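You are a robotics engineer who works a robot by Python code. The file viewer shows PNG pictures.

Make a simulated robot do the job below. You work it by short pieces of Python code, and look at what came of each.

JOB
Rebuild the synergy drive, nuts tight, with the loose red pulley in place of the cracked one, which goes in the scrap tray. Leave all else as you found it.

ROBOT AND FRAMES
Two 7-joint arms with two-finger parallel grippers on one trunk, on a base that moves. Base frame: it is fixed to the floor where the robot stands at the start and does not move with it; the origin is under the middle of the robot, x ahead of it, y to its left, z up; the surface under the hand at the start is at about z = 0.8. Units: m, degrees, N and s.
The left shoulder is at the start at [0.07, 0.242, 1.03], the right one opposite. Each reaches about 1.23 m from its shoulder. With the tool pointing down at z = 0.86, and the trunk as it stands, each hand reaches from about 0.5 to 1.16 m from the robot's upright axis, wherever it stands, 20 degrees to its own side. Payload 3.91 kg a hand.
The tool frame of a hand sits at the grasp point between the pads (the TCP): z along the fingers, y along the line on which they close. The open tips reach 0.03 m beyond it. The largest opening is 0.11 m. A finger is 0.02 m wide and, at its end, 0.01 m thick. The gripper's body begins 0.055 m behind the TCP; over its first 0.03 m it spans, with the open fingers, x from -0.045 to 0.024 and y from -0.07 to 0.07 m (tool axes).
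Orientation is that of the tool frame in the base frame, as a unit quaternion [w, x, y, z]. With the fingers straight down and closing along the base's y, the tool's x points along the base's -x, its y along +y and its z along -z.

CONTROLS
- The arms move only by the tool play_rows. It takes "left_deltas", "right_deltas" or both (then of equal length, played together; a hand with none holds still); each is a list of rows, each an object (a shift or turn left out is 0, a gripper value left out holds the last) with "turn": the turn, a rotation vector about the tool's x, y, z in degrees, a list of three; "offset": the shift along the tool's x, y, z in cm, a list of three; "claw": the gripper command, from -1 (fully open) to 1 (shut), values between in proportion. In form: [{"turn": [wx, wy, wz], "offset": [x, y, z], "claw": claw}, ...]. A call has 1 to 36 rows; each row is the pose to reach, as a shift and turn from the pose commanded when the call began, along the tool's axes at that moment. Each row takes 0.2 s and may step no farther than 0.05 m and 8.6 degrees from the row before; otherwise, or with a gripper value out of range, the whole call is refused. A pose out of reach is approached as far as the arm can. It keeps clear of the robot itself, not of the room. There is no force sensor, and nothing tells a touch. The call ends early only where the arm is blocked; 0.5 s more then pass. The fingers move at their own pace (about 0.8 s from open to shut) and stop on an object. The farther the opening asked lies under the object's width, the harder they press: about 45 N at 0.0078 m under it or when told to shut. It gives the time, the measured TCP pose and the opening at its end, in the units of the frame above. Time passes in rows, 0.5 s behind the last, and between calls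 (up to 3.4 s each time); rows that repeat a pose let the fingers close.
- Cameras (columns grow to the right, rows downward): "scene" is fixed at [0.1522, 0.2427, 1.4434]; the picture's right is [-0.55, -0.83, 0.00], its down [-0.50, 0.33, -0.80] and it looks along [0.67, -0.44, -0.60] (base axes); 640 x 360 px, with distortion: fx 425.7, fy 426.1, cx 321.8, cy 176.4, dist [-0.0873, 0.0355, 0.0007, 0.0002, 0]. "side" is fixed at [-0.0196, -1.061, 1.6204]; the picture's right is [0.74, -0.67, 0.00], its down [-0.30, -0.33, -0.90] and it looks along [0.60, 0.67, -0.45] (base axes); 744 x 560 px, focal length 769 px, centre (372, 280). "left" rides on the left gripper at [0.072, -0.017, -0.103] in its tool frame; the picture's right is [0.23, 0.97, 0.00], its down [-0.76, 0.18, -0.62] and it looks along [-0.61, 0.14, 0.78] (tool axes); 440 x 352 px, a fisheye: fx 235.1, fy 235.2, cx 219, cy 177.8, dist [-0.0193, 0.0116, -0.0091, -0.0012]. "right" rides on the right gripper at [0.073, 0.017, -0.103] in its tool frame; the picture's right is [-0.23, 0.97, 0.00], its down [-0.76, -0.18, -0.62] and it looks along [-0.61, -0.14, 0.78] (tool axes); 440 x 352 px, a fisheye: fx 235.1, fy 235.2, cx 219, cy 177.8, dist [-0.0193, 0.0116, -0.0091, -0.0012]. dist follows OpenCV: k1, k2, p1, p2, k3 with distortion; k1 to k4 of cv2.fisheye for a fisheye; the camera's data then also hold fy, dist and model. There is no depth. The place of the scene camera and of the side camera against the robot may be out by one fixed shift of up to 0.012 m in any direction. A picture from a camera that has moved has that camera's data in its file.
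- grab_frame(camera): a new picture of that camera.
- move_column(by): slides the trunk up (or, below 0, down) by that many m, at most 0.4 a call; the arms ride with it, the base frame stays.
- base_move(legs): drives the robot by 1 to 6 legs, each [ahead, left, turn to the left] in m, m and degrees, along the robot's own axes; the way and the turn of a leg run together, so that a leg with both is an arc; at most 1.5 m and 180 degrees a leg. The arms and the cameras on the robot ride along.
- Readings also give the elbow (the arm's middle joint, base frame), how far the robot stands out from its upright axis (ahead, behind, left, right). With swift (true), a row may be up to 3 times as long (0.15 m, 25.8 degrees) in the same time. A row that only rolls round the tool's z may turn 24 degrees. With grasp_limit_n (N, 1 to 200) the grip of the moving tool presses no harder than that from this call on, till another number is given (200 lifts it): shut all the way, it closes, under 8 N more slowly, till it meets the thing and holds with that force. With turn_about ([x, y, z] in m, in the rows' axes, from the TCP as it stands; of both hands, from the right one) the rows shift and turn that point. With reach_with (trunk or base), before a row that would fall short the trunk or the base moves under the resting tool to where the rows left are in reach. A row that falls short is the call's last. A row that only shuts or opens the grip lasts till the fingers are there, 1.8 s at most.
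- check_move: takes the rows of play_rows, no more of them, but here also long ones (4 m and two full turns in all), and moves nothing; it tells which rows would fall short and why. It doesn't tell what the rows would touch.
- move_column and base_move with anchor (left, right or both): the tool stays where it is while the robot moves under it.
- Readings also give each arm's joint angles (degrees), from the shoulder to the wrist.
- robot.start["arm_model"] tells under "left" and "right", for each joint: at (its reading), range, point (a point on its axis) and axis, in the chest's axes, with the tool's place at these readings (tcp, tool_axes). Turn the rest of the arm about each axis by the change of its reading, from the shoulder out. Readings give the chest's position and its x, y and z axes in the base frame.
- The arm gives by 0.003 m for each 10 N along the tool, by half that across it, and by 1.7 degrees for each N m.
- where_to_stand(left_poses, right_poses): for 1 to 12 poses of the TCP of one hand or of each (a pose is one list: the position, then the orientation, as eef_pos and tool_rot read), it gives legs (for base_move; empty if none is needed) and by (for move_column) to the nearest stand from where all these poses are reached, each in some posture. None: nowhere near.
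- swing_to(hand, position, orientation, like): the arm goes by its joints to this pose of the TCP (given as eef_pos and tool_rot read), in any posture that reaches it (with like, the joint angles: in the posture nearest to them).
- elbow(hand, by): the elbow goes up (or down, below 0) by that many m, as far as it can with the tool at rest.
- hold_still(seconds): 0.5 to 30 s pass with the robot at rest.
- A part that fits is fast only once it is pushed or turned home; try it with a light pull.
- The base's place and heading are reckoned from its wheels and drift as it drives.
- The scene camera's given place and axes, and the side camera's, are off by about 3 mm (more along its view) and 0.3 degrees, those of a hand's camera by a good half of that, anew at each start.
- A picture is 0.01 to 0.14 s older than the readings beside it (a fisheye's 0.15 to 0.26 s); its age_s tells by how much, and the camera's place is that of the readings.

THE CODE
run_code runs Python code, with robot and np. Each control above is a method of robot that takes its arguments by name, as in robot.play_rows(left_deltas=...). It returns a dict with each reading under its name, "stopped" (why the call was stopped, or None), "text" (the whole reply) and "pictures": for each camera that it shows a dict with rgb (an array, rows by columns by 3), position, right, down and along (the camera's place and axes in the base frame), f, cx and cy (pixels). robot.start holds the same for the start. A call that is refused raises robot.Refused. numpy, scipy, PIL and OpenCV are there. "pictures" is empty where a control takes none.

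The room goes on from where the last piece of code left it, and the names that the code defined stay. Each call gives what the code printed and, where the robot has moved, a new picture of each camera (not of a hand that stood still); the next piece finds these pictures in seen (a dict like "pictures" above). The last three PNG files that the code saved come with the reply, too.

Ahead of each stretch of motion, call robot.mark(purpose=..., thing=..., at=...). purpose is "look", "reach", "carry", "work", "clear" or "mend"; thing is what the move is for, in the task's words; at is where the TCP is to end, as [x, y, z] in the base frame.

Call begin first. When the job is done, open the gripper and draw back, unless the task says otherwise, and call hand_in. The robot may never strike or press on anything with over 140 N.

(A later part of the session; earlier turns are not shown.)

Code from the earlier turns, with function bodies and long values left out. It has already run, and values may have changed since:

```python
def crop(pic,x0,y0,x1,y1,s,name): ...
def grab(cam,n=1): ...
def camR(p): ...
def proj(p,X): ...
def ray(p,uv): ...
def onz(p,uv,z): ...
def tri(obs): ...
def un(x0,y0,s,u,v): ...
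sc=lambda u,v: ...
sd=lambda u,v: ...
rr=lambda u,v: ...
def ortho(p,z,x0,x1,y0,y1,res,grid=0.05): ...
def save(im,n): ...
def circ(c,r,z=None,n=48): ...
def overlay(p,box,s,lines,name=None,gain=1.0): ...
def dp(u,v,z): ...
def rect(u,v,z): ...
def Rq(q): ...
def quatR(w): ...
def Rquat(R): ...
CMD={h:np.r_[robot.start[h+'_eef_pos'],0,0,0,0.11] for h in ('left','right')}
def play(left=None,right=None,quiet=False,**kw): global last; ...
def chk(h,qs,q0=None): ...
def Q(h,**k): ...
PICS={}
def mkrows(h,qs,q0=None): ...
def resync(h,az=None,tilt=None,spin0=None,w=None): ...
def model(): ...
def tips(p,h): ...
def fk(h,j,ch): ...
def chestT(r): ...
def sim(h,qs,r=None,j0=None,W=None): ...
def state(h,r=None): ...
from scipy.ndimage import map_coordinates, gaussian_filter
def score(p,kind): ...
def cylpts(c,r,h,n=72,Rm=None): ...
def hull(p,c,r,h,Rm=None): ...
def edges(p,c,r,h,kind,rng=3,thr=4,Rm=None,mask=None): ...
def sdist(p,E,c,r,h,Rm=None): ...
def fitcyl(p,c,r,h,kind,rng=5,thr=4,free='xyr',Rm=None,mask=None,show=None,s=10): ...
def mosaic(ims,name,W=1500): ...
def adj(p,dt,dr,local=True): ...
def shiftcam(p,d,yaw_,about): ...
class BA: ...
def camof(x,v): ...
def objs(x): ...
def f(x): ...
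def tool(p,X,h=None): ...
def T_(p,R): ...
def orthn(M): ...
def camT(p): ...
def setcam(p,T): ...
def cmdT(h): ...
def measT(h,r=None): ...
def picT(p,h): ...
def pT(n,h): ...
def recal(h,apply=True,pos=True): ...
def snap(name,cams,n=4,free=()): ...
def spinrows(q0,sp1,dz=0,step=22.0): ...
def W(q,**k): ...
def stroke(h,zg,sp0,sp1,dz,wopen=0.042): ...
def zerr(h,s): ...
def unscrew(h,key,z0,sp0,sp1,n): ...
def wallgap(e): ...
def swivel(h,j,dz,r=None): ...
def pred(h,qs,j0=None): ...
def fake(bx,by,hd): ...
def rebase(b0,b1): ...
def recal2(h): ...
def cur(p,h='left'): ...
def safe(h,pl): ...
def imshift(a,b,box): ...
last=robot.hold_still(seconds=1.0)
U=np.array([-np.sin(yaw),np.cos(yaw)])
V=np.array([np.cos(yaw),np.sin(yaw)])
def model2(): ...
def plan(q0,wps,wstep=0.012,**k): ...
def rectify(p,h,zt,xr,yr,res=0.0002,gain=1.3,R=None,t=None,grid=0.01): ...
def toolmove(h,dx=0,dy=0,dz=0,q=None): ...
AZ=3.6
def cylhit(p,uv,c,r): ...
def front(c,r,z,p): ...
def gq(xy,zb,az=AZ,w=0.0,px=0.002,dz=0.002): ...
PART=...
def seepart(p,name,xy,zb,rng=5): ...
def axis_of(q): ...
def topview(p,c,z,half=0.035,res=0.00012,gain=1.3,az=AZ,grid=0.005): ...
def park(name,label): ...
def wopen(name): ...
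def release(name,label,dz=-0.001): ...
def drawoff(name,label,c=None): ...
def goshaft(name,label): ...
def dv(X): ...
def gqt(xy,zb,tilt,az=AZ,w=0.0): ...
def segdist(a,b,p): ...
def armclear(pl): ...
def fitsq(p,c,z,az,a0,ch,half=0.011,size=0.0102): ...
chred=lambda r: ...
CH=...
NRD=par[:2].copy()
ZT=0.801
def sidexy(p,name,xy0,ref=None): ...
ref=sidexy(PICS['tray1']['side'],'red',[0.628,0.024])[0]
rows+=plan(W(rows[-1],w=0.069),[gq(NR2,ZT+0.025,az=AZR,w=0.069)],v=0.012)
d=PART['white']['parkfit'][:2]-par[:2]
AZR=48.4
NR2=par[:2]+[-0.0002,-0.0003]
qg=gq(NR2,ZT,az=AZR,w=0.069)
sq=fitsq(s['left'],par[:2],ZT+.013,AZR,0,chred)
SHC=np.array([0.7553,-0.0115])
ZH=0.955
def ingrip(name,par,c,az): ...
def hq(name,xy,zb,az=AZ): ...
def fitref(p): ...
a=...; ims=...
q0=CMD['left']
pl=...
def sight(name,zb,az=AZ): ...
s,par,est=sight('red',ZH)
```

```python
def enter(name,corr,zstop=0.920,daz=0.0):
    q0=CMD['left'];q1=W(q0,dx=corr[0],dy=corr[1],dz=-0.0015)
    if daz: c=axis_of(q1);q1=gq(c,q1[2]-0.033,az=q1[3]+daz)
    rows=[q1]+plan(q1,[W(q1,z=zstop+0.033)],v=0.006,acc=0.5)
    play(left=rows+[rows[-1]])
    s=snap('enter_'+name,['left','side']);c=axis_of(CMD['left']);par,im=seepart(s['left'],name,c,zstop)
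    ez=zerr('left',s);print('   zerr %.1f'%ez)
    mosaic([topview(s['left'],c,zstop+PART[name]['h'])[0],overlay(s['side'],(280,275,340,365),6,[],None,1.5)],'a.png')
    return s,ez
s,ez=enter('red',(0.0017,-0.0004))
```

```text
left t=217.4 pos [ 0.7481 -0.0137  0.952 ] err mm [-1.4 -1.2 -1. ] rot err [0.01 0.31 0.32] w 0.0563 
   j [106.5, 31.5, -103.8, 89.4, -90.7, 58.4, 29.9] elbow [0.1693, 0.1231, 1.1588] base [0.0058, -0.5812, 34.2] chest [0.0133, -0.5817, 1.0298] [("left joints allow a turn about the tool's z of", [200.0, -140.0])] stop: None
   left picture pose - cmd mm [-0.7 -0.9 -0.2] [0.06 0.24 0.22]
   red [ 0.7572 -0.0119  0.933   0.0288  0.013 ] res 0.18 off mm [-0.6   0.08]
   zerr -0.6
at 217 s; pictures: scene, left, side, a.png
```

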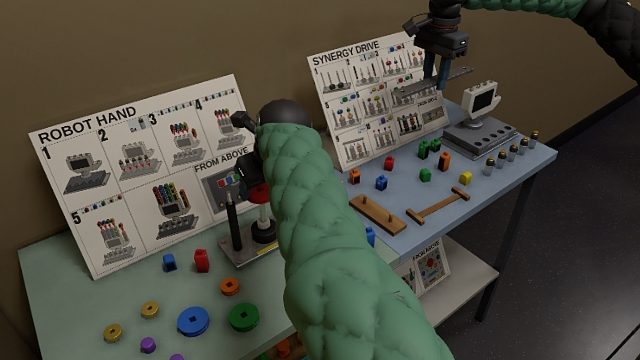

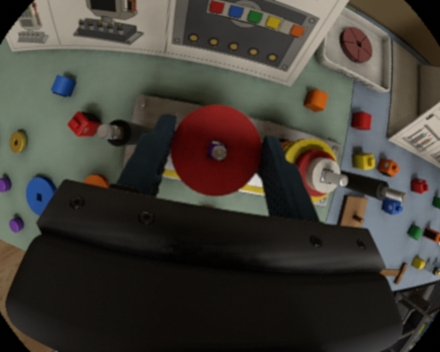

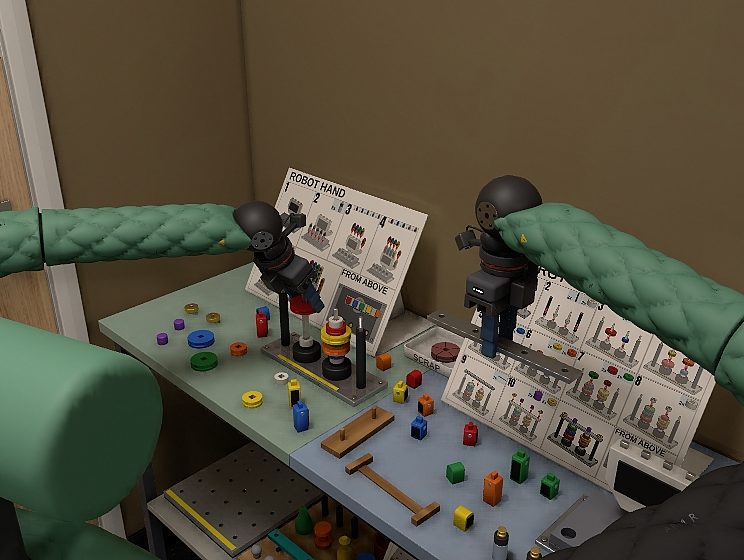

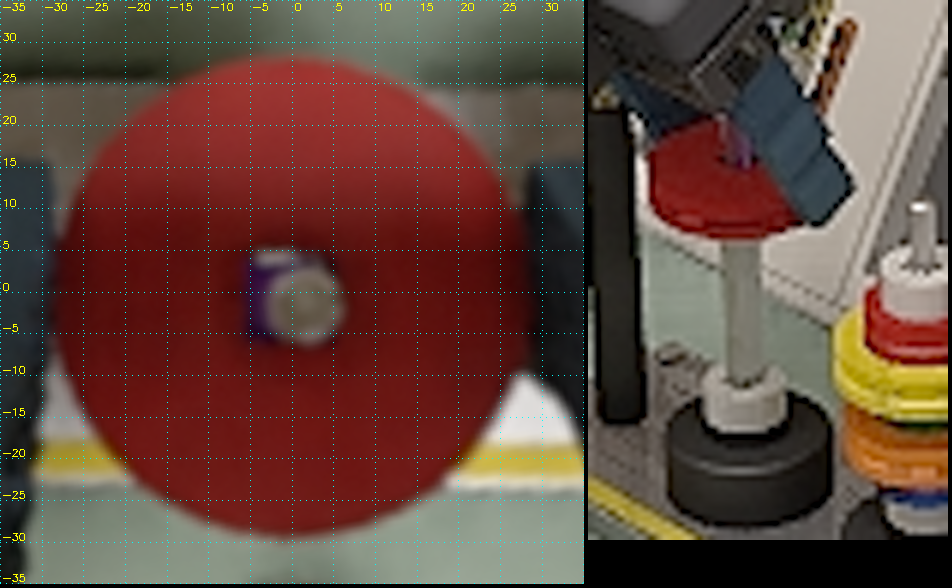

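```python
def seat(name,corr=(0,0),over=0.002):
    q0=CMD['left'];zb=PART[name]['zb'];q1=W(q0,dx=corr[0],dy=corr[1])
    wps=[W(q1,z=zb+0.033-over)] if q0[2]-zb-0.033<0.02 else [W(q1,z=zb+0.033+0.007),W(q1,z=zb+0.033-over)]
    rows=plan(q0,wps,v=[0.012,0.005][-len(wps):],blend=0,acc=0.35)
    play(left=rows+[rows[-1]])
    s=snap('seat_'+name,['left','side']);c=axis_of(CMD['left']);par,im=seepart(s['left'],name,c,zb)
    ez=zerr('left',s);print('   zerr %.1f'%ez)
    mosaic([topview(s['left'],c,zb+PART[name]['h'])[0],overlay(s['side'],(280,285,340,370),8,[],None,1.5),overlay(PICS['hovW']['side'],(280,285,340,370),8,[],None,1.5)],'a.png',1600)
    return s,ez
s,ez=seat('red',(-0.0005,0))
```

```text
left t=219.7 pos [ 0.7475 -0.0141  0.884 ] err mm [-1.5 -1.6  3. ] rot err [ 0.05 -0.16  0.21] w 0.0563 
   j [102.7, 31.7, -105.8, 90.3, -95.2, 54.1, 32.0] elbow [0.1732, 0.1266, 1.1283] base [0.0058, -0.5812, 34.2] chest [0.013, -0.5824, 1.0304] [("left joints allow a turn about the tool's z of", [200.0, -140.0])] stop: None
   left picture pose - cmd mm [-1.1 -0.5  5.2] [-0.04 -0.25  0.12]
   red [ 0.7567 -0.0115  0.863   0.0283  0.013 ] res 0.19 off mm [-0.53  0.49]
   zerr 4.1
at 220 s; pictures: scene, left, side, a.png
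```

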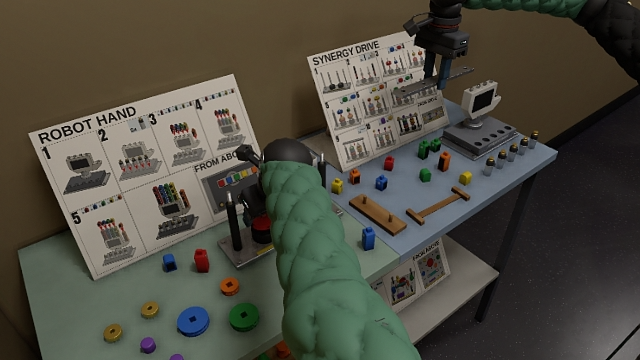

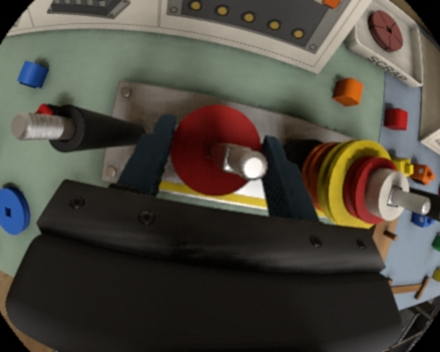

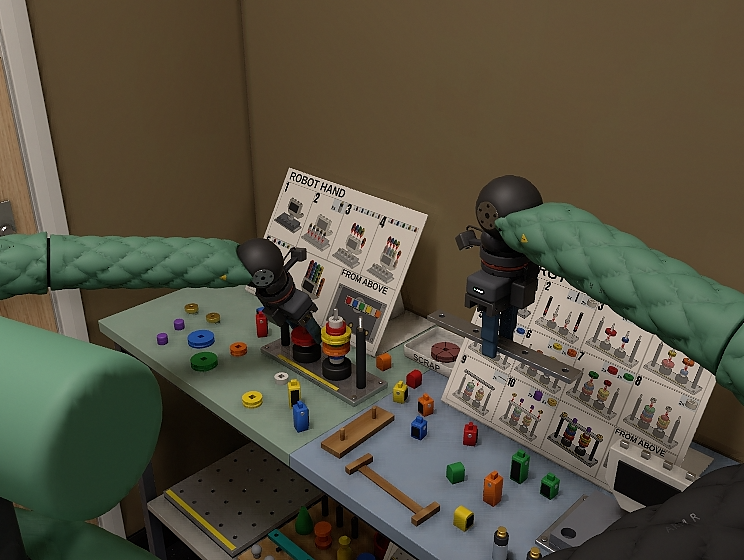

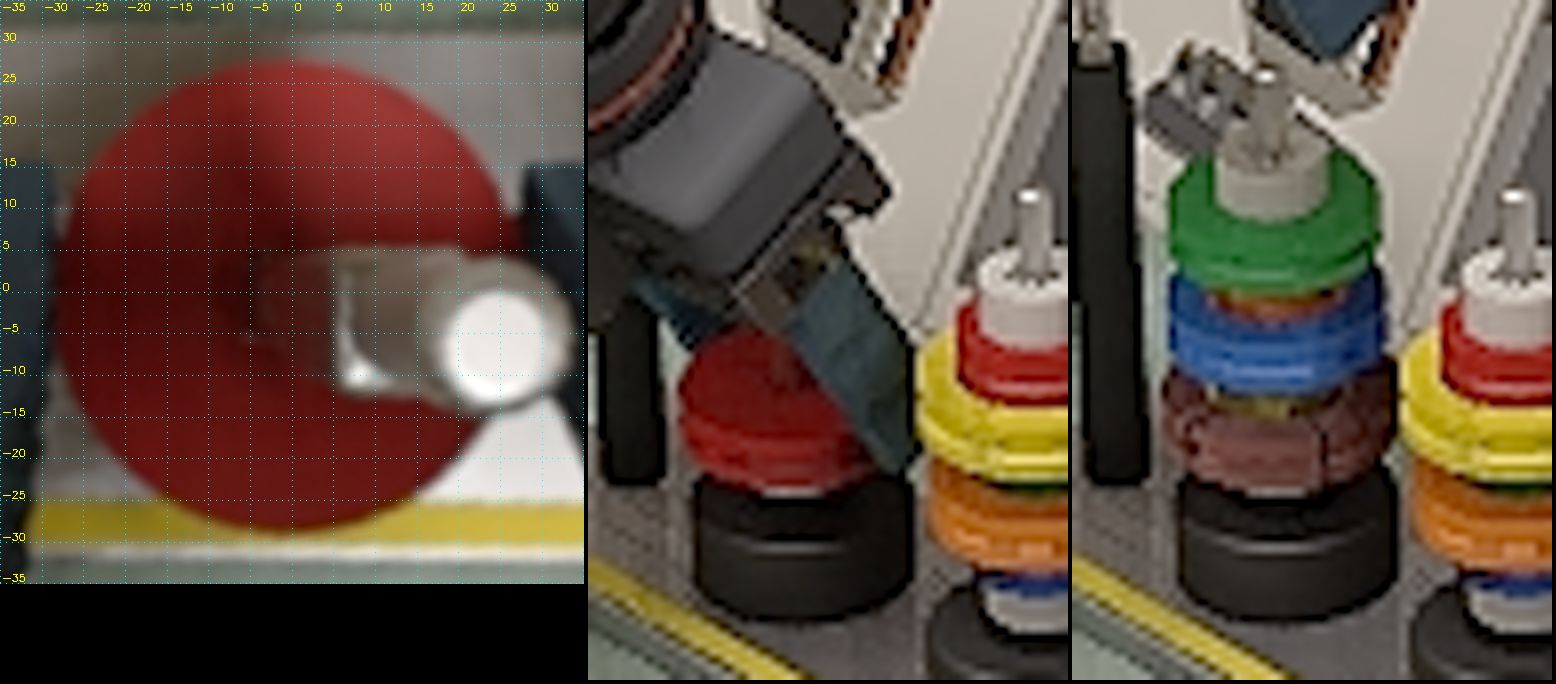

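```python
robot.mark(purpose='work',thing='press the new red pulley home and try it with a light pull',at=list(CMD['left'][:3]))
q0=CMD['left'].copy()
play(left=[W(q0,dz=-0.002),W(q0,dz=-0.004),W(q0,dz=-0.004)])
s1=snap('press_red',['left','side'])
play(left=[W(q0,dz=0.0),W(q0,dz=0.004),W(q0,dz=0.0065),W(q0,dz=0.0065)])
s2=snap('pull_red',['left','side'])
box=(289,334,312,349)
print('pulley shift in side px: press',imshift(PICS['seat_red']['side'],s1['side'],box),'pull',imshift(PICS['seat_red']['side'],s2['side'],box))
mosaic([overlay(PICS[n]['side'],(285,320,325,360),10,[],None,1.5) for n in('at_cracked','seat_red','press_red','pull_red')],'a.png',1700)
```

```text
left t=220.4 pos [ 0.7475 -0.0141  0.8839] err mm [-1.5 -1.6  6.9] rot err [ 0.06 -0.27  0.21] w 0.0563 
   j [102.6, 31.6, -105.8, 90.1, -95.3, 54.1, 32.0] elbow [0.1711, 0.1272, 1.1248] base [0.0058, -0.5812, 34.2] chest [0.0122, -0.5843, 1.0301] [("left joints allow a turn about the tool's z of", [200.0, -140.0])] stop: None
   left picture pose - cmd mm [-0.1 -0.4  8.7] [ 0.13 -0.38  0.19]
left t=221.3 pos [ 0.7477 -0.014   0.8842] err mm [-1.3 -1.5 -3.3] rot err [-0.07  0.2   0.18] w 0.0563 
   j [102.7, 31.7, -105.6, 90.2, -95.0, 54.5, 31.9] elbow [0.1711, 0.1272, 1.1248] base [0.0058, -0.5812, 34.2] chest [0.0139, -0.582, 1.0312] [("left joints allow a turn about the tool's z of", [200.0, -140.0])] stop: None
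   left picture pose - cmd mm [-0.7  0.3 -2.3] [-0.    0.02  0.11]
pulley shift in side px: press (array([-0.  ,  0.04]), 0.993) pull (array([ 0.01, -0.07]), 0.982)
at 221 s; pictures: scene, side, a.png
```

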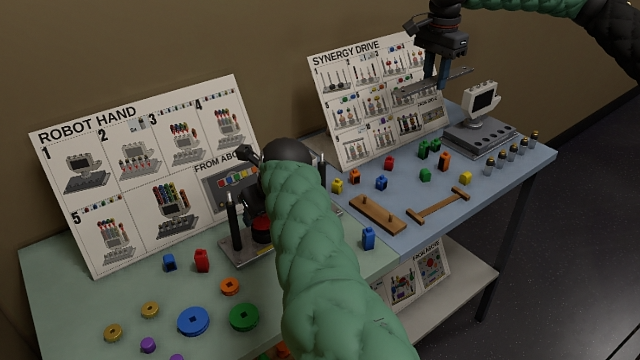

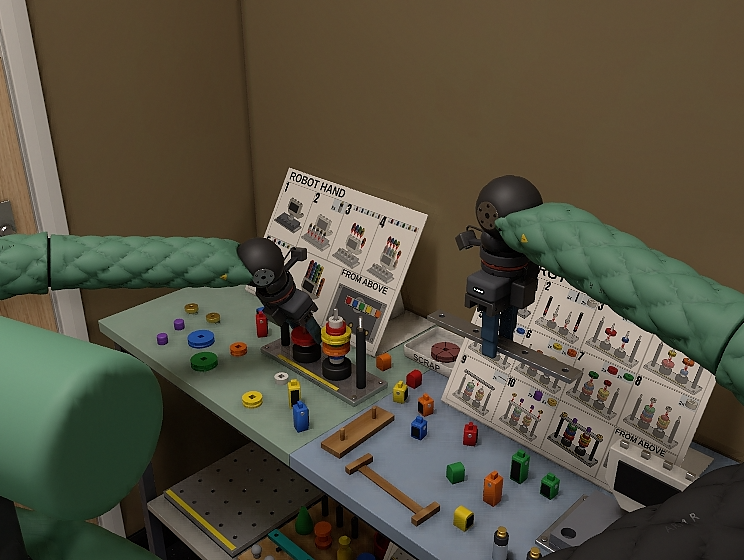

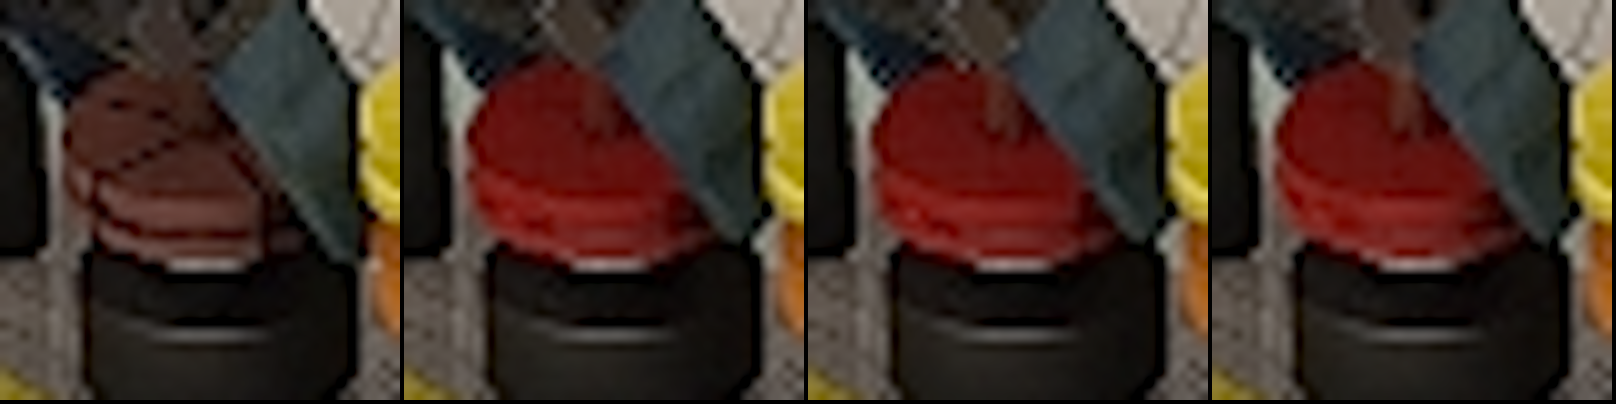

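```python
PART['red']['r']=0.029
SIDE0={}
for n in('white','green','orange','blue','yellow'):
    pf=PART[n]['parkfit'][:2]
    if n=='white': PICS['tray1']['side']['sc_white']=gaussian_filter(PICS['seat_red']['side']['rgbf'][...,0],.4)
    SIDE0[n]=sidexy(PICS['seat_red']['side'] if n!='white' else PICS['tray1']['side'],n,pf+[-0.004,-0.002])[0];print(n,pf,SIDE0[n])
def letgo(name,label):
    q0=Q('left',z=PART[name]['zb']+0.033+0.0005)
    robot.mark(purpose='clear',thing=label+' on the shaft',at=list(q0[:3]))
    play(left=[q0,W(q0,w=wopen(name)-0.002)],quiet=True)
def gopark(name,label):
    q0=CMD['left'];xy=PART[name]['parkfit'][:2].copy();w=wopen(name);c=axis_of(q0)
    robot.mark(purpose='reach',thing=label+' on the table',at=list(gq(xy,ZT)[:3]))
    via=gq([0.675,c[1]+0.35*(xy[1]-c[1])],0.962,w=q0[6])
    pl=plan(q0,[gq(c,0.966,w=q0[6]),via,gq(xy,0.885,w=w),gq(xy,ZT+0.024,w=w)],v=[0.024,0.035,0.035,0.02],blend=[0.016,0.03,0.03])
    play(left=safe('left',pl+[pl[-1]]*2))
    s=snap('hov_'+name,['left','side','scene']);par,im=seepart(s['left'],name,xy,ZT)
    sq=fitsq(s['left'],par[:2],ZT+PART[name]['h'],AZ,0,CH[name],half=0.009 if name=='white' else 0.011);print('   hole',sq)
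    if name=='white': s['side']['sc_white']=gaussian_filter(s['side']['rgbf'][...,0],.4)
    try: print('   side moved mm',np.round((sidexy(s['side'],name,SIDE0[name])[0]-SIDE0[name])*1000,1))
    except Exception as e: print(e)
    uv=proj(s['side'],np.r_[xy,0.81])[0];uv2=proj(s['scene'],np.r_[xy,0.81])[0]
    mosaic([topview(s['left'],xy,ZT+PART[name]['h'])[0],overlay(s['side'],(uv[0]-40,uv[1]-55,uv[0]+40,uv[1]+25),6,[circ(np.r_[SIDE0[name],0.813],PART[name]['r'])],None,1.5),overlay(s['side'],(280,285,340,370),6,[],None,1.5)],'a.png',1600)
    return s,par,sq
letgo('red','new red pulley')
s,par,sq=gopark('yellow','small yellow pulley')
```

```text
white [ 0.6747 -0.0378] [ 0.6684 -0.0406]
green [0.5985 0.112 ] [0.5913 0.1107]
orange [0.673 0.108] [0.6669 0.1045]
blue [0.6392 0.1921] [0.6319 0.1901]
yellow [ 0.5955 -0.0581] [ 0.5893 -0.0599]
   rows 17 wall gap 0.170 j7 [28. 46.] end j [ 105.   45. -109.  115. -105.   56.   46.]
left t=225.8 pos [ 0.5854 -0.0593  0.8556] err mm [-1.9 -0.7 -2.4] rot err [0.07 0.1  0.1 ] w 0.0493 
   j [105.3, 44.6, -109.1, 115.1, -106.0, 55.3, 46.7] elbow [0.057, 0.1716, 1.1269] base [0.0058, -0.5812, 34.2] chest [0.0137, -0.5815, 1.0295] [("left joints allow a turn about the tool's z of", [220.0, -130.0])] stop: None
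   left picture pose - cmd mm [-0.7 -0.4 -1.5] [ 0.12 -0.05  0.24]
   yellow [ 0.5948 -0.0572  0.814   0.018   0.013 ] res 0.09 off mm [-0.73  0.88]
   hole [-0.0308 -0.0206 -1.3818  9.8791  0.7759]
   side moved mm [-0.2 -0.3]
at 226 s; pictures: scene, left, side, a.png
```

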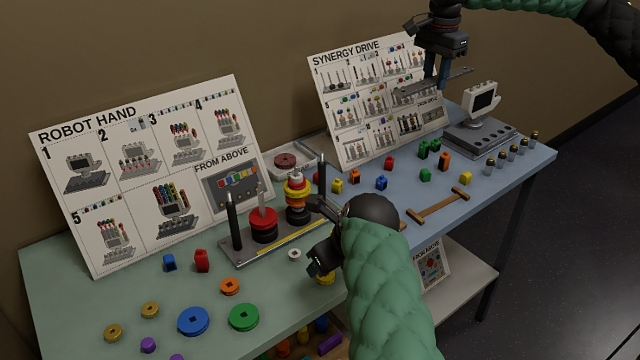

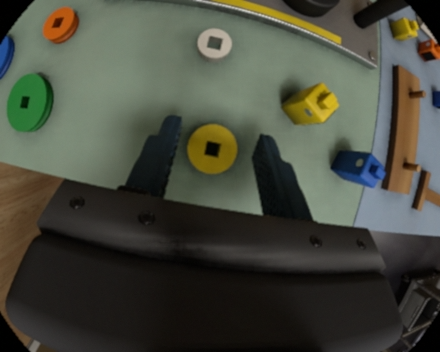

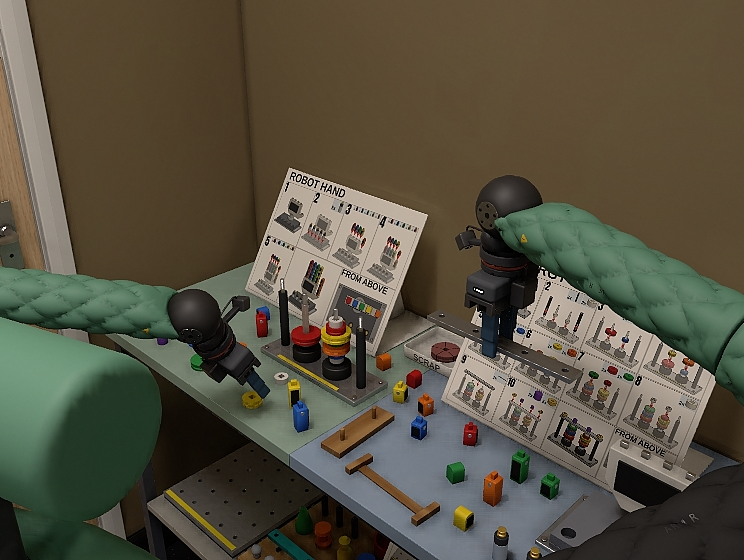

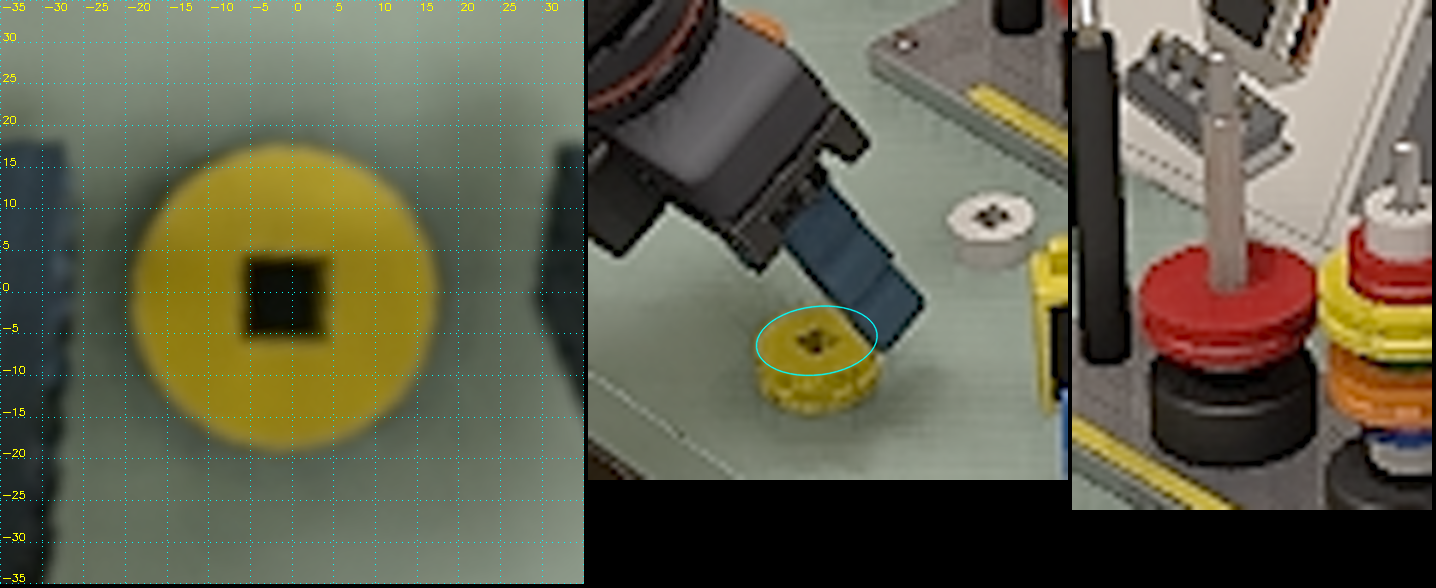

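```python
SHC=np.array([0.7563,-0.0118])
def fetch(name,label,par,sq):
    c=par[:2].copy();az=AZ+float(np.clip(sq[2]+1.3,-8,8));w=CMD['left'][6]
    qg=gq(c,ZT,az=az,w=w)
    play(left=plan(CMD['left'],[qg],v=0.010)+[W(qg,w=0)])
    s=snap('grip_'+name,['left']);par2,im=seepart(s['left'],name,c,ZT)
    sq2=fitsq(s['left'],par2[:2],ZT+PART[name]['h'],az,0,CH[name],half=0.009 if name=='white' else 0.011);print('   hole in grip',sq2)
    assert abs(last['left_gripper_width']-(2*PART[name]['r']-0.002))<0.003 and np.linalg.norm(par2[:2]-c)<0.004
    ingrip(name,par2,c,az)
    robot.mark(purpose='carry',thing=label+', onto the left shaft',at=list(hq(name,SHC,PART[name]['zb'])[:3]))
    q0=CMD['left']
    pl=plan(q0,[W(q0,dz=0.065),hq(name,[0.685,SHC[1]+0.3*(c[1]-SHC[1])],0.965),hq(name,SHC,0.968),hq(name,SHC,ZH)],v=[0.027,0.033,0.025,0.006],blend=[0.03,0.03,0.008])
    play(left=safe('left',pl+[pl[-1]]*2))
    return sight(name,ZH)
s,par,est=fetch('yellow','small yellow pulley',par,sq)
```

```text
left t=227.9 pos [ 0.5872 -0.0582  0.8331] err mm [ 0.7 -0.5 -0.9] rot err [0.15 0.1  0.32] w 0.0339 
   j [104.1, 44.3, -110.2, 114.9, -107.9, 54.0, 47.5] elbow [0.06, 0.1706, 1.1167] base [0.0058, -0.5812, 34.2] chest [0.0127, -0.5813, 1.0291] [("left joints allow a turn about the tool's z of", [230.0, -130.0])] stop: None
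   left picture pose - cmd mm [ 0.7  0.3 -0.5] [0.16 0.11 0.2 ]
   yellow [ 0.5945 -0.0569  0.814   0.018   0.013 ] res 0.11 off mm [-0.31  0.35]
   hole in grip [-0.1187  0.1507 -1.7217  9.7402  0.6323]
   rows 15 wall gap 0.169 j7 [28. 46.] end j [ 108.   31. -103.   88.  -88.   60.   28.]
left t=231.1 pos [ 0.7488 -0.0131  0.9841] err mm [ 0.5 -0.4 -3.9] rot err [0.15 0.1  0.24] w 0.0339 
   j [108.2, 31.4, -103.1, 88.6, -88.9, 59.9, 28.7] elbow [0.1654, 0.1191, 1.171] base [0.0058, -0.5812, 34.2] chest [0.0151, -0.5818, 1.0306] [("left joints allow a turn about the tool's z of", [200.0, -140.0])] stop: None
   left picture pose - cmd mm [ 1.4 -0.3 -2.3] [0.13 0.11 0.24]
   yellow [ 0.7565 -0.0114  0.968   0.0176  0.013 ] res 0.32 off mm [-0.08  0.78]
   part [ 0.7565 -0.0114] shaft est [ 0.7544 -0.0159] (np.float64(0.51), np.float64(0.35)) shaft - part mm [-2.16 -4.49]
at 231 s; pictures: scene, left, side, a.png
```

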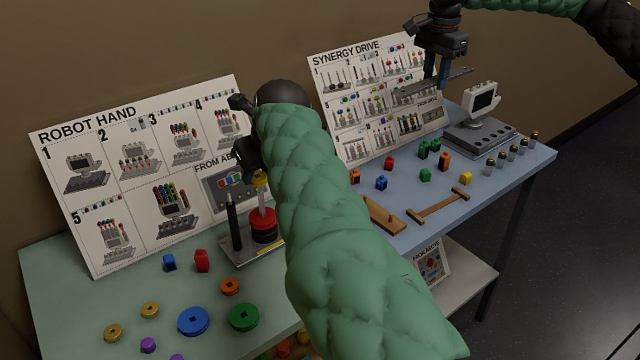

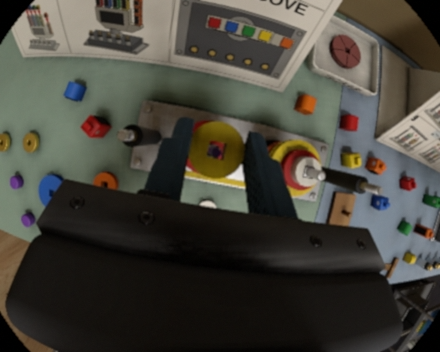

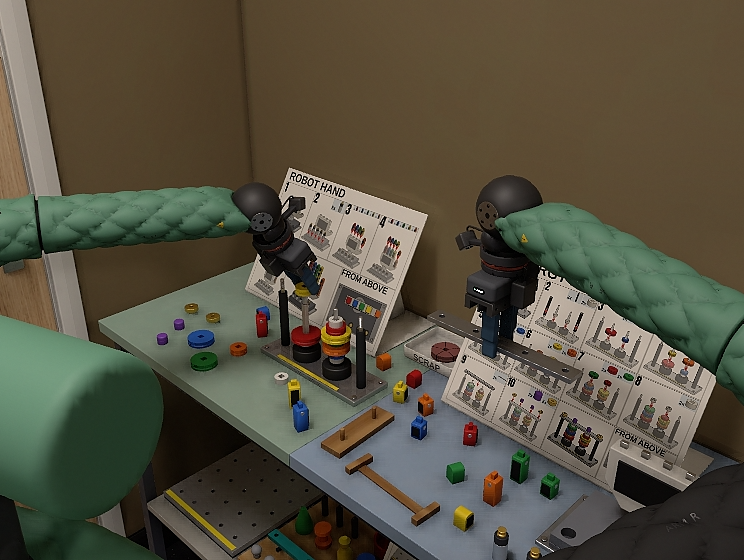

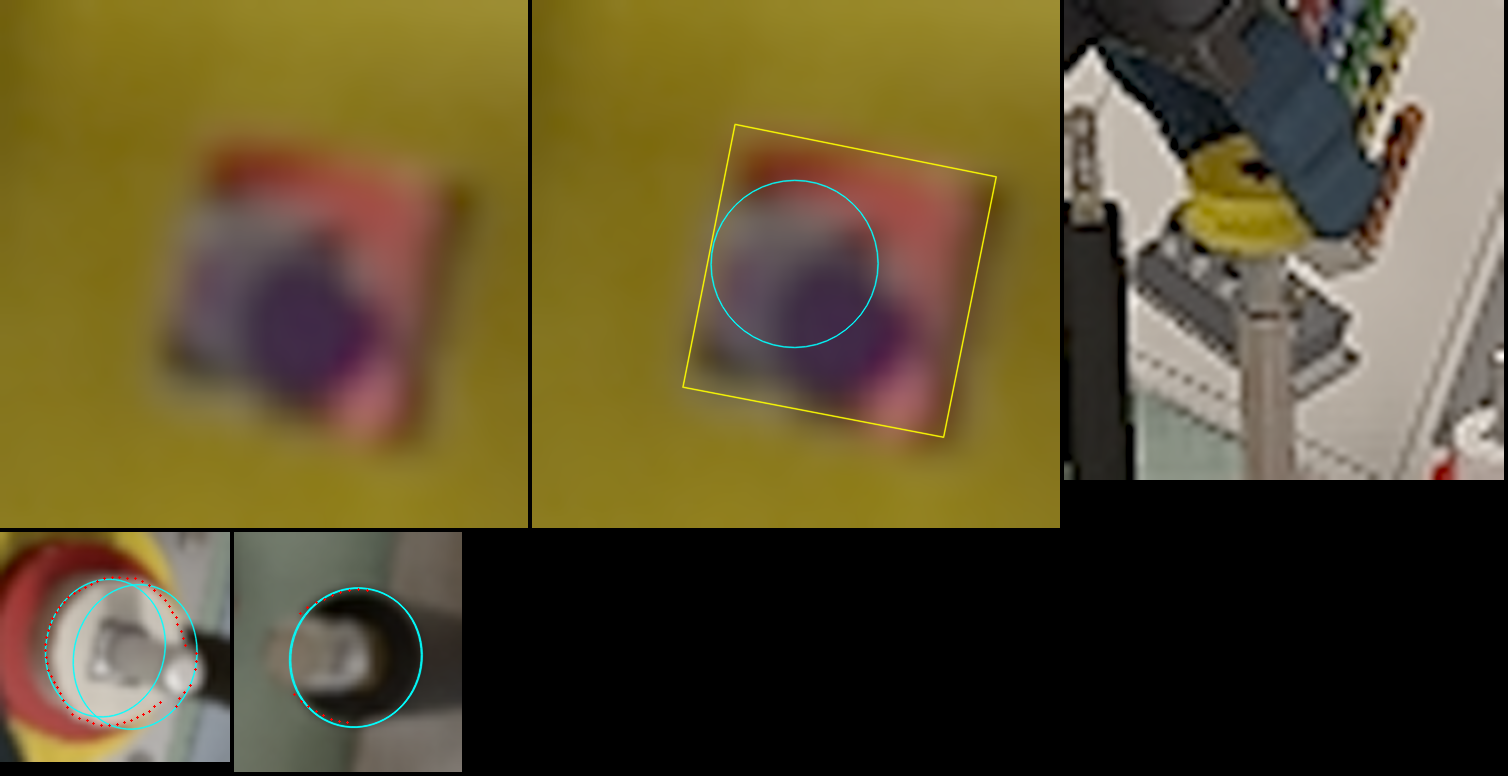

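```python
def onpin(name,corr,zstop=0.935):
    q0=CMD['left'];q1=W(q0,dx=corr[0],dy=corr[1])
    rows=[q1]+plan(q1,[W(q1,z=zstop+0.033)],v=0.006,acc=0.5)
    play(left=rows+[rows[-1]])
    return sight(name,zstop)
s,par,est=onpin('yellow',(-0.0017,-0.0019))
```

```text
left t=232.8 pos [ 0.7465 -0.016   0.9672] err mm [-0.1 -1.4 -0.8] rot err [0.27 0.1  0.27] w 0.0339 
   j [107.4, 31.7, -103.5, 89.7, -90.2, 59.0, 29.9] elbow [0.1626, 0.1218, 1.1652] base [0.0058, -0.5812, 34.2] chest [0.0149, -0.5816, 1.0306] [("left joints allow a turn about the tool's z of", [200.0, -140.0])] stop: None
   left picture pose - cmd mm [ 0.8 -0.3 -1.4] [0.13 0.1  0.28]
   yellow [ 0.7549 -0.0133  0.948   0.0176  0.013 ] res 0.34 off mm [-0.01  0.76]
   part [ 0.7549 -0.0133] shaft est [ 0.7558 -0.0136] (np.float64(0.3), np.float64(0.34)) shaft - part mm [ 0.94 -0.3 ]
at 233 s; pictures: scene, left, side, a.png
```

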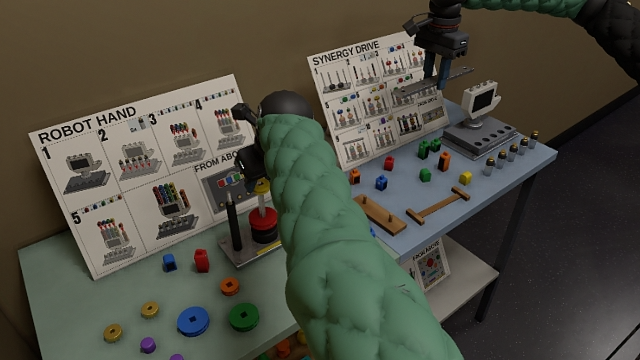

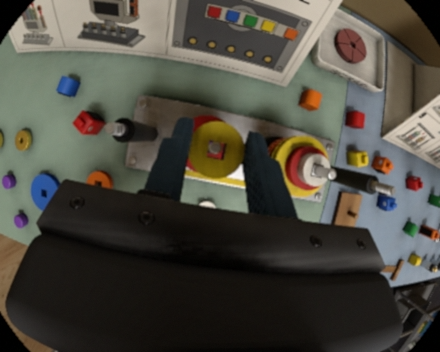

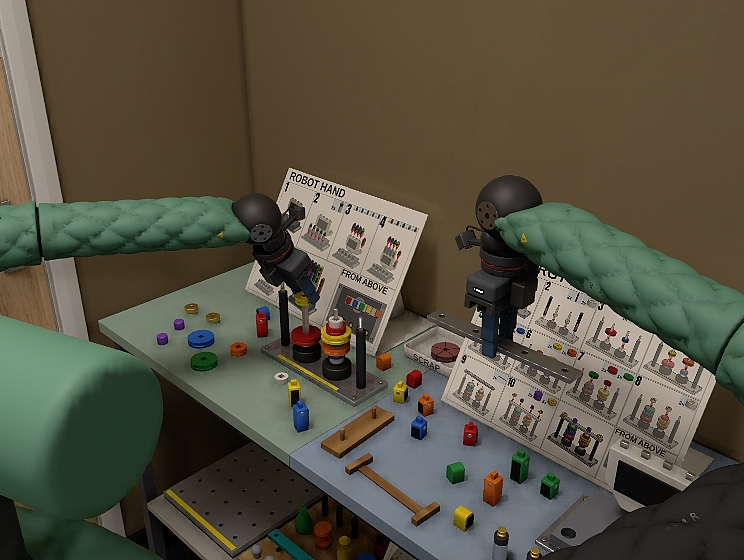

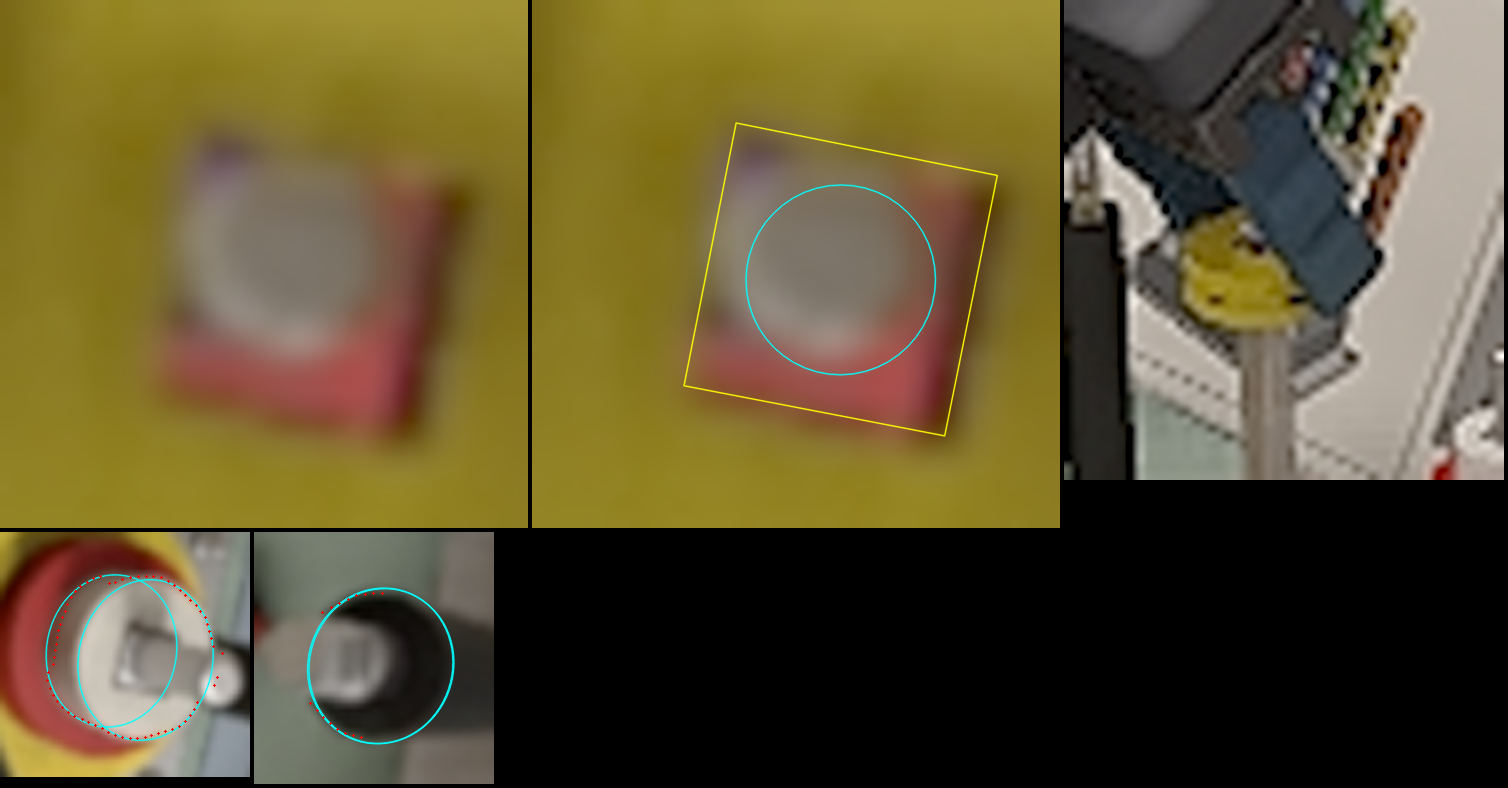

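```python
def home(name,label,press=0.006,pull=0.0045):
    q0=CMD['left'];zs=PART[name]['zb']+0.033
    wps=[W(q0,z=zs+0.006),W(q0,z=zs-press)] if q0[2]-zs>0.012 else [W(q0,z=zs-press)]
    rows=plan(q0,wps,v=[0.012,0.004][-len(wps):],blend=0,acc=0.35)
    play(left=rows+[rows[-1]],quiet=True)
    s1=snap('press_'+name,['left','side']);e1=zerr('left',s1);z1=zs-press+e1/1000
    robot.mark(purpose='work',thing='try the '+label+' with a light pull',at=list(W(q0,z=zs+pull)[:3]))
    zc=min(max(z1,zs-0.002),zs+0.003)
    play(left=[W(q0,z=zc-0.001),W(q0,z=zc+pull-0.001),W(q0,z=zc+pull-0.001)],quiet=True)
    s2=snap('pull_'+name,['left','side']);e2=zerr('left',s2);z2=CMD['left'][2]+e2/1000
    PART[name]['zc']=zc
    print('   pressed: z %.4f err %.1f | pulled: z %.4f err %.1f | rose %.1f mm'%(z1,e1,z2,e2,(z2-z1)*1000),'w',last['left_gripper_width'])
    c=axis_of(CMD['left']);seepart(s2['left'],name,c,CMD['left'][2]-0.033)
    mosaic([overlay(p_,(283,285,333,365),8,[],None,1.5) for p_ in(s1['side'],s2['side'],PICS['at_'+name if name!='white' else 'W0']['side'])],'b.png',1700)
    return z2-z1
s,ez=enter('yellow',(0.0007,0.0009))
assert ez<2
rise=home('yellow','small yellow pulley')
```

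```text
left t=234.3 pos [ 0.7466 -0.0152  0.9526] err mm [-0.7 -1.5 -0.4] rot err [0.27 0.1  0.27] w 0.0339 
   j [106.5, 31.7, -103.8, 89.8, -91.2, 58.3, 30.2] elbow [0.1675, 0.1261, 1.1595] base [0.0058, -0.5812, 34.2] chest [0.015, -0.5816, 1.0306] [("left joints allow a turn about the tool's z of", [200.0, -140.0])] stop: None
   left picture pose - cmd mm [-0.2  0.1 -0.2] [0.25 0.09 0.23]
   yellow [ 0.7556 -0.0123  0.933   0.0176  0.013 ] res 0.41 off mm [-0.05  0.83]
   zerr -0.3
   left picture pose - cmd mm [ 0.  -0.5  7.6] [ 0.11 -0.31  0.19]
   left picture pose - cmd mm [-0.4  1.  -1.6] [0.12 0.04 0.19]
   pressed: z 0.8975 err 7.5 | pulled: z 0.8989 err -2.1 | rose 1.4 mm w 0.0339
   yellow [ 0.7553 -0.013   0.881   0.0181  0.013 ] res 0.11 off mm [-0.36  0.13]
at 237 s; pictures: scene, left, side, a.png, b.png
```

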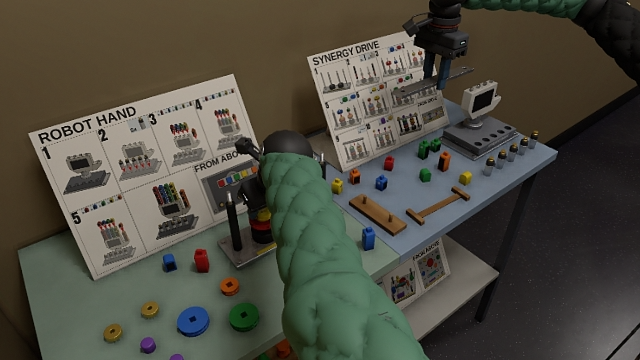

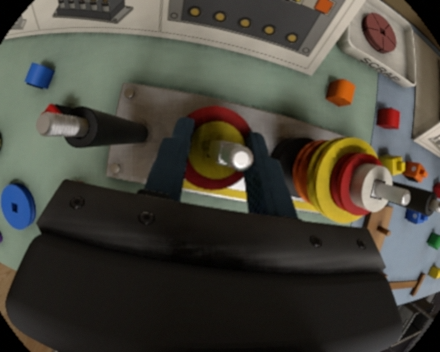

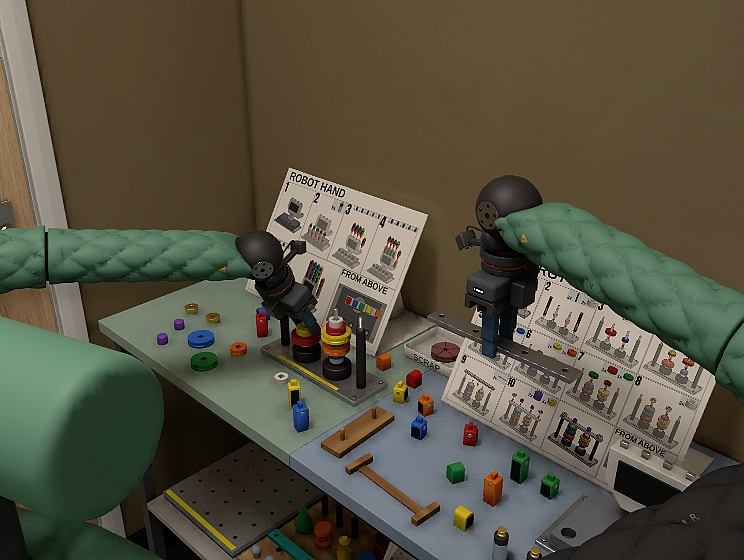

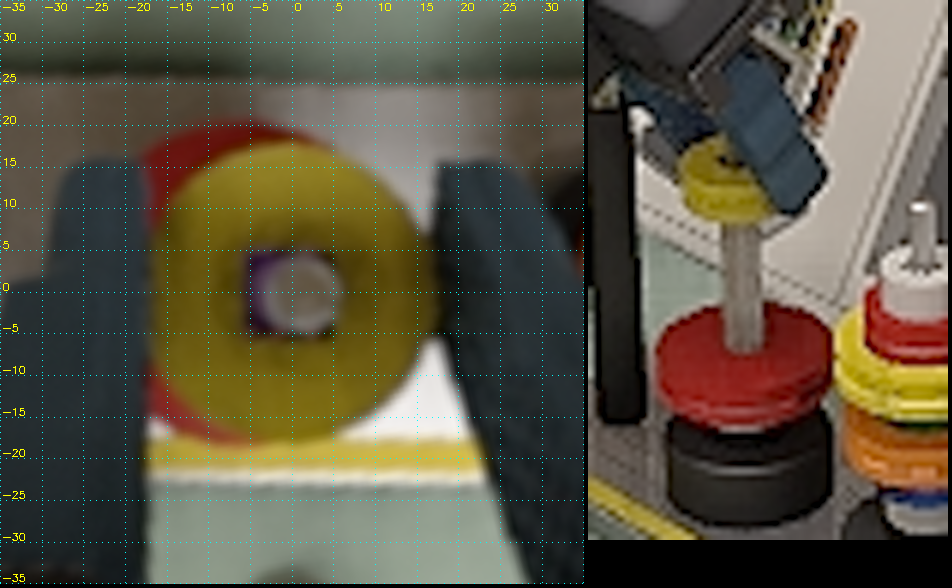

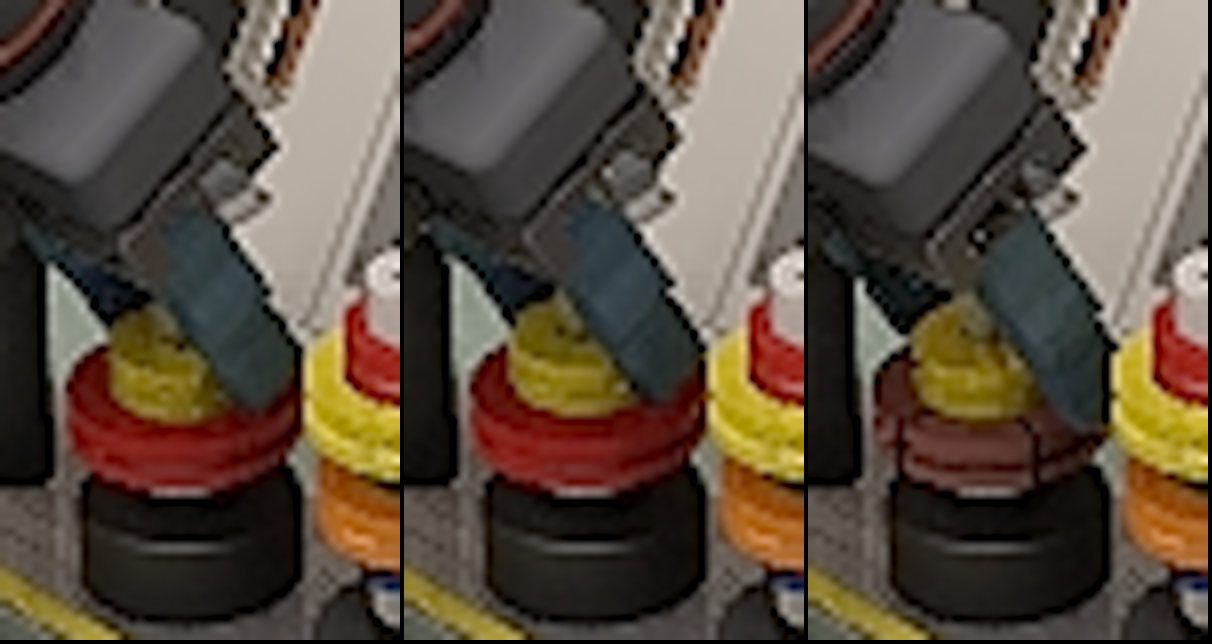

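```python
robot.mark(purpose='work',thing='press the small yellow pulley home again and try it with a light pull',at=list(Q('left',z=0.897)[:3]))
q0=CMD['left'].copy()
rows=[W(q0,z=z) for z in(0.905,0.908,0.906,0.901,0.896,0.891,0.887,0.884,0.884)]
play(left=rows)
s1=snap('press2_yellow',['left','side'])
play(left=[W(q0,z=z) for z in(0.890,0.897,0.903,0.903)])
s2=snap('pull2_yellow',['left','side'])
box=(296,330,308,339)
for n in('press_yellow','pull_yellow','press2_yellow','pull2_yellow'):
    pp=PICS[n]['side'];par_,E,m,im=fitcyl(pp,[0.7525,-0.0105,0.874],.018,.013,'yellow',rng=3,free='z',mask=lambda q:q[1]>332 and q[0]<309);print(n,par_[2],m)
pp=PICS['at_yellow']['side'];par_,E,m,im=fitcyl(pp,[0.7525,-0.0105,0.874],.018,.013,'yellow',rng=3,free='z',mask=lambda q:q[1]>332 and q[0]<309);print('original',par_[2],m)
mosaic([overlay(PICS[n]['side'],(287,315,327,355),10,[],None,1.5) for n in('at_yellow','press_yellow','press2_yellow','pull2_yellow')],'a.png',1700)
```

```text
left t=239.4 pos [ 0.7472 -0.0151  0.8953] err mm [-0.1 -1.4 11.3] rot err [ 0.26 -0.73  0.38] w 0.0339 
   j [103.3, 31.8, -105.5, 90.4, -95.1, 54.3, 32.1] elbow [0.1682, 0.1258, 1.1333] base [0.0058, -0.5812, 34.2] chest [0.0116, -0.582, 1.0283] [("left joints allow a turn about the tool's z of", [200.0, -140.0])] stop: None
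   left picture pose - cmd mm [ 0.5 -0.1 12.2] [ 0.17 -0.86  0.3 ]
left t=240.5 pos [ 0.7468 -0.0151  0.8998] err mm [-0.5 -1.4 -3.2] rot err [0.16 0.07 0.24] w 0.0343 
   j [104.1, 31.7, -105.9, 90.5, -94.1, 55.0, 31.9] elbow [0.1695, 0.1275, 1.1357] base [0.0058, -0.5812, 34.2] chest [0.0151, -0.5822, 1.0306] [("left joints allow a turn about the tool's z of", [200.0, -140.0])] stop: None
   left picture pose - cmd mm [-0.1 -0.5 -1.9] [ 0.19 -0.04  0.3 ]
press_yellow 0.8742787319493915 0.10002681484709797
pull_yellow 0.8760853052710595 0.07662186191072351
press2_yellow 0.8750729694605985 0.10987923725783588
pull2_yellow 0.8789916657225839 0.06033104239557474
original 0.8747155074419141 0.10194647926435607
at 240 s; pictures: scene, side, a.png
```

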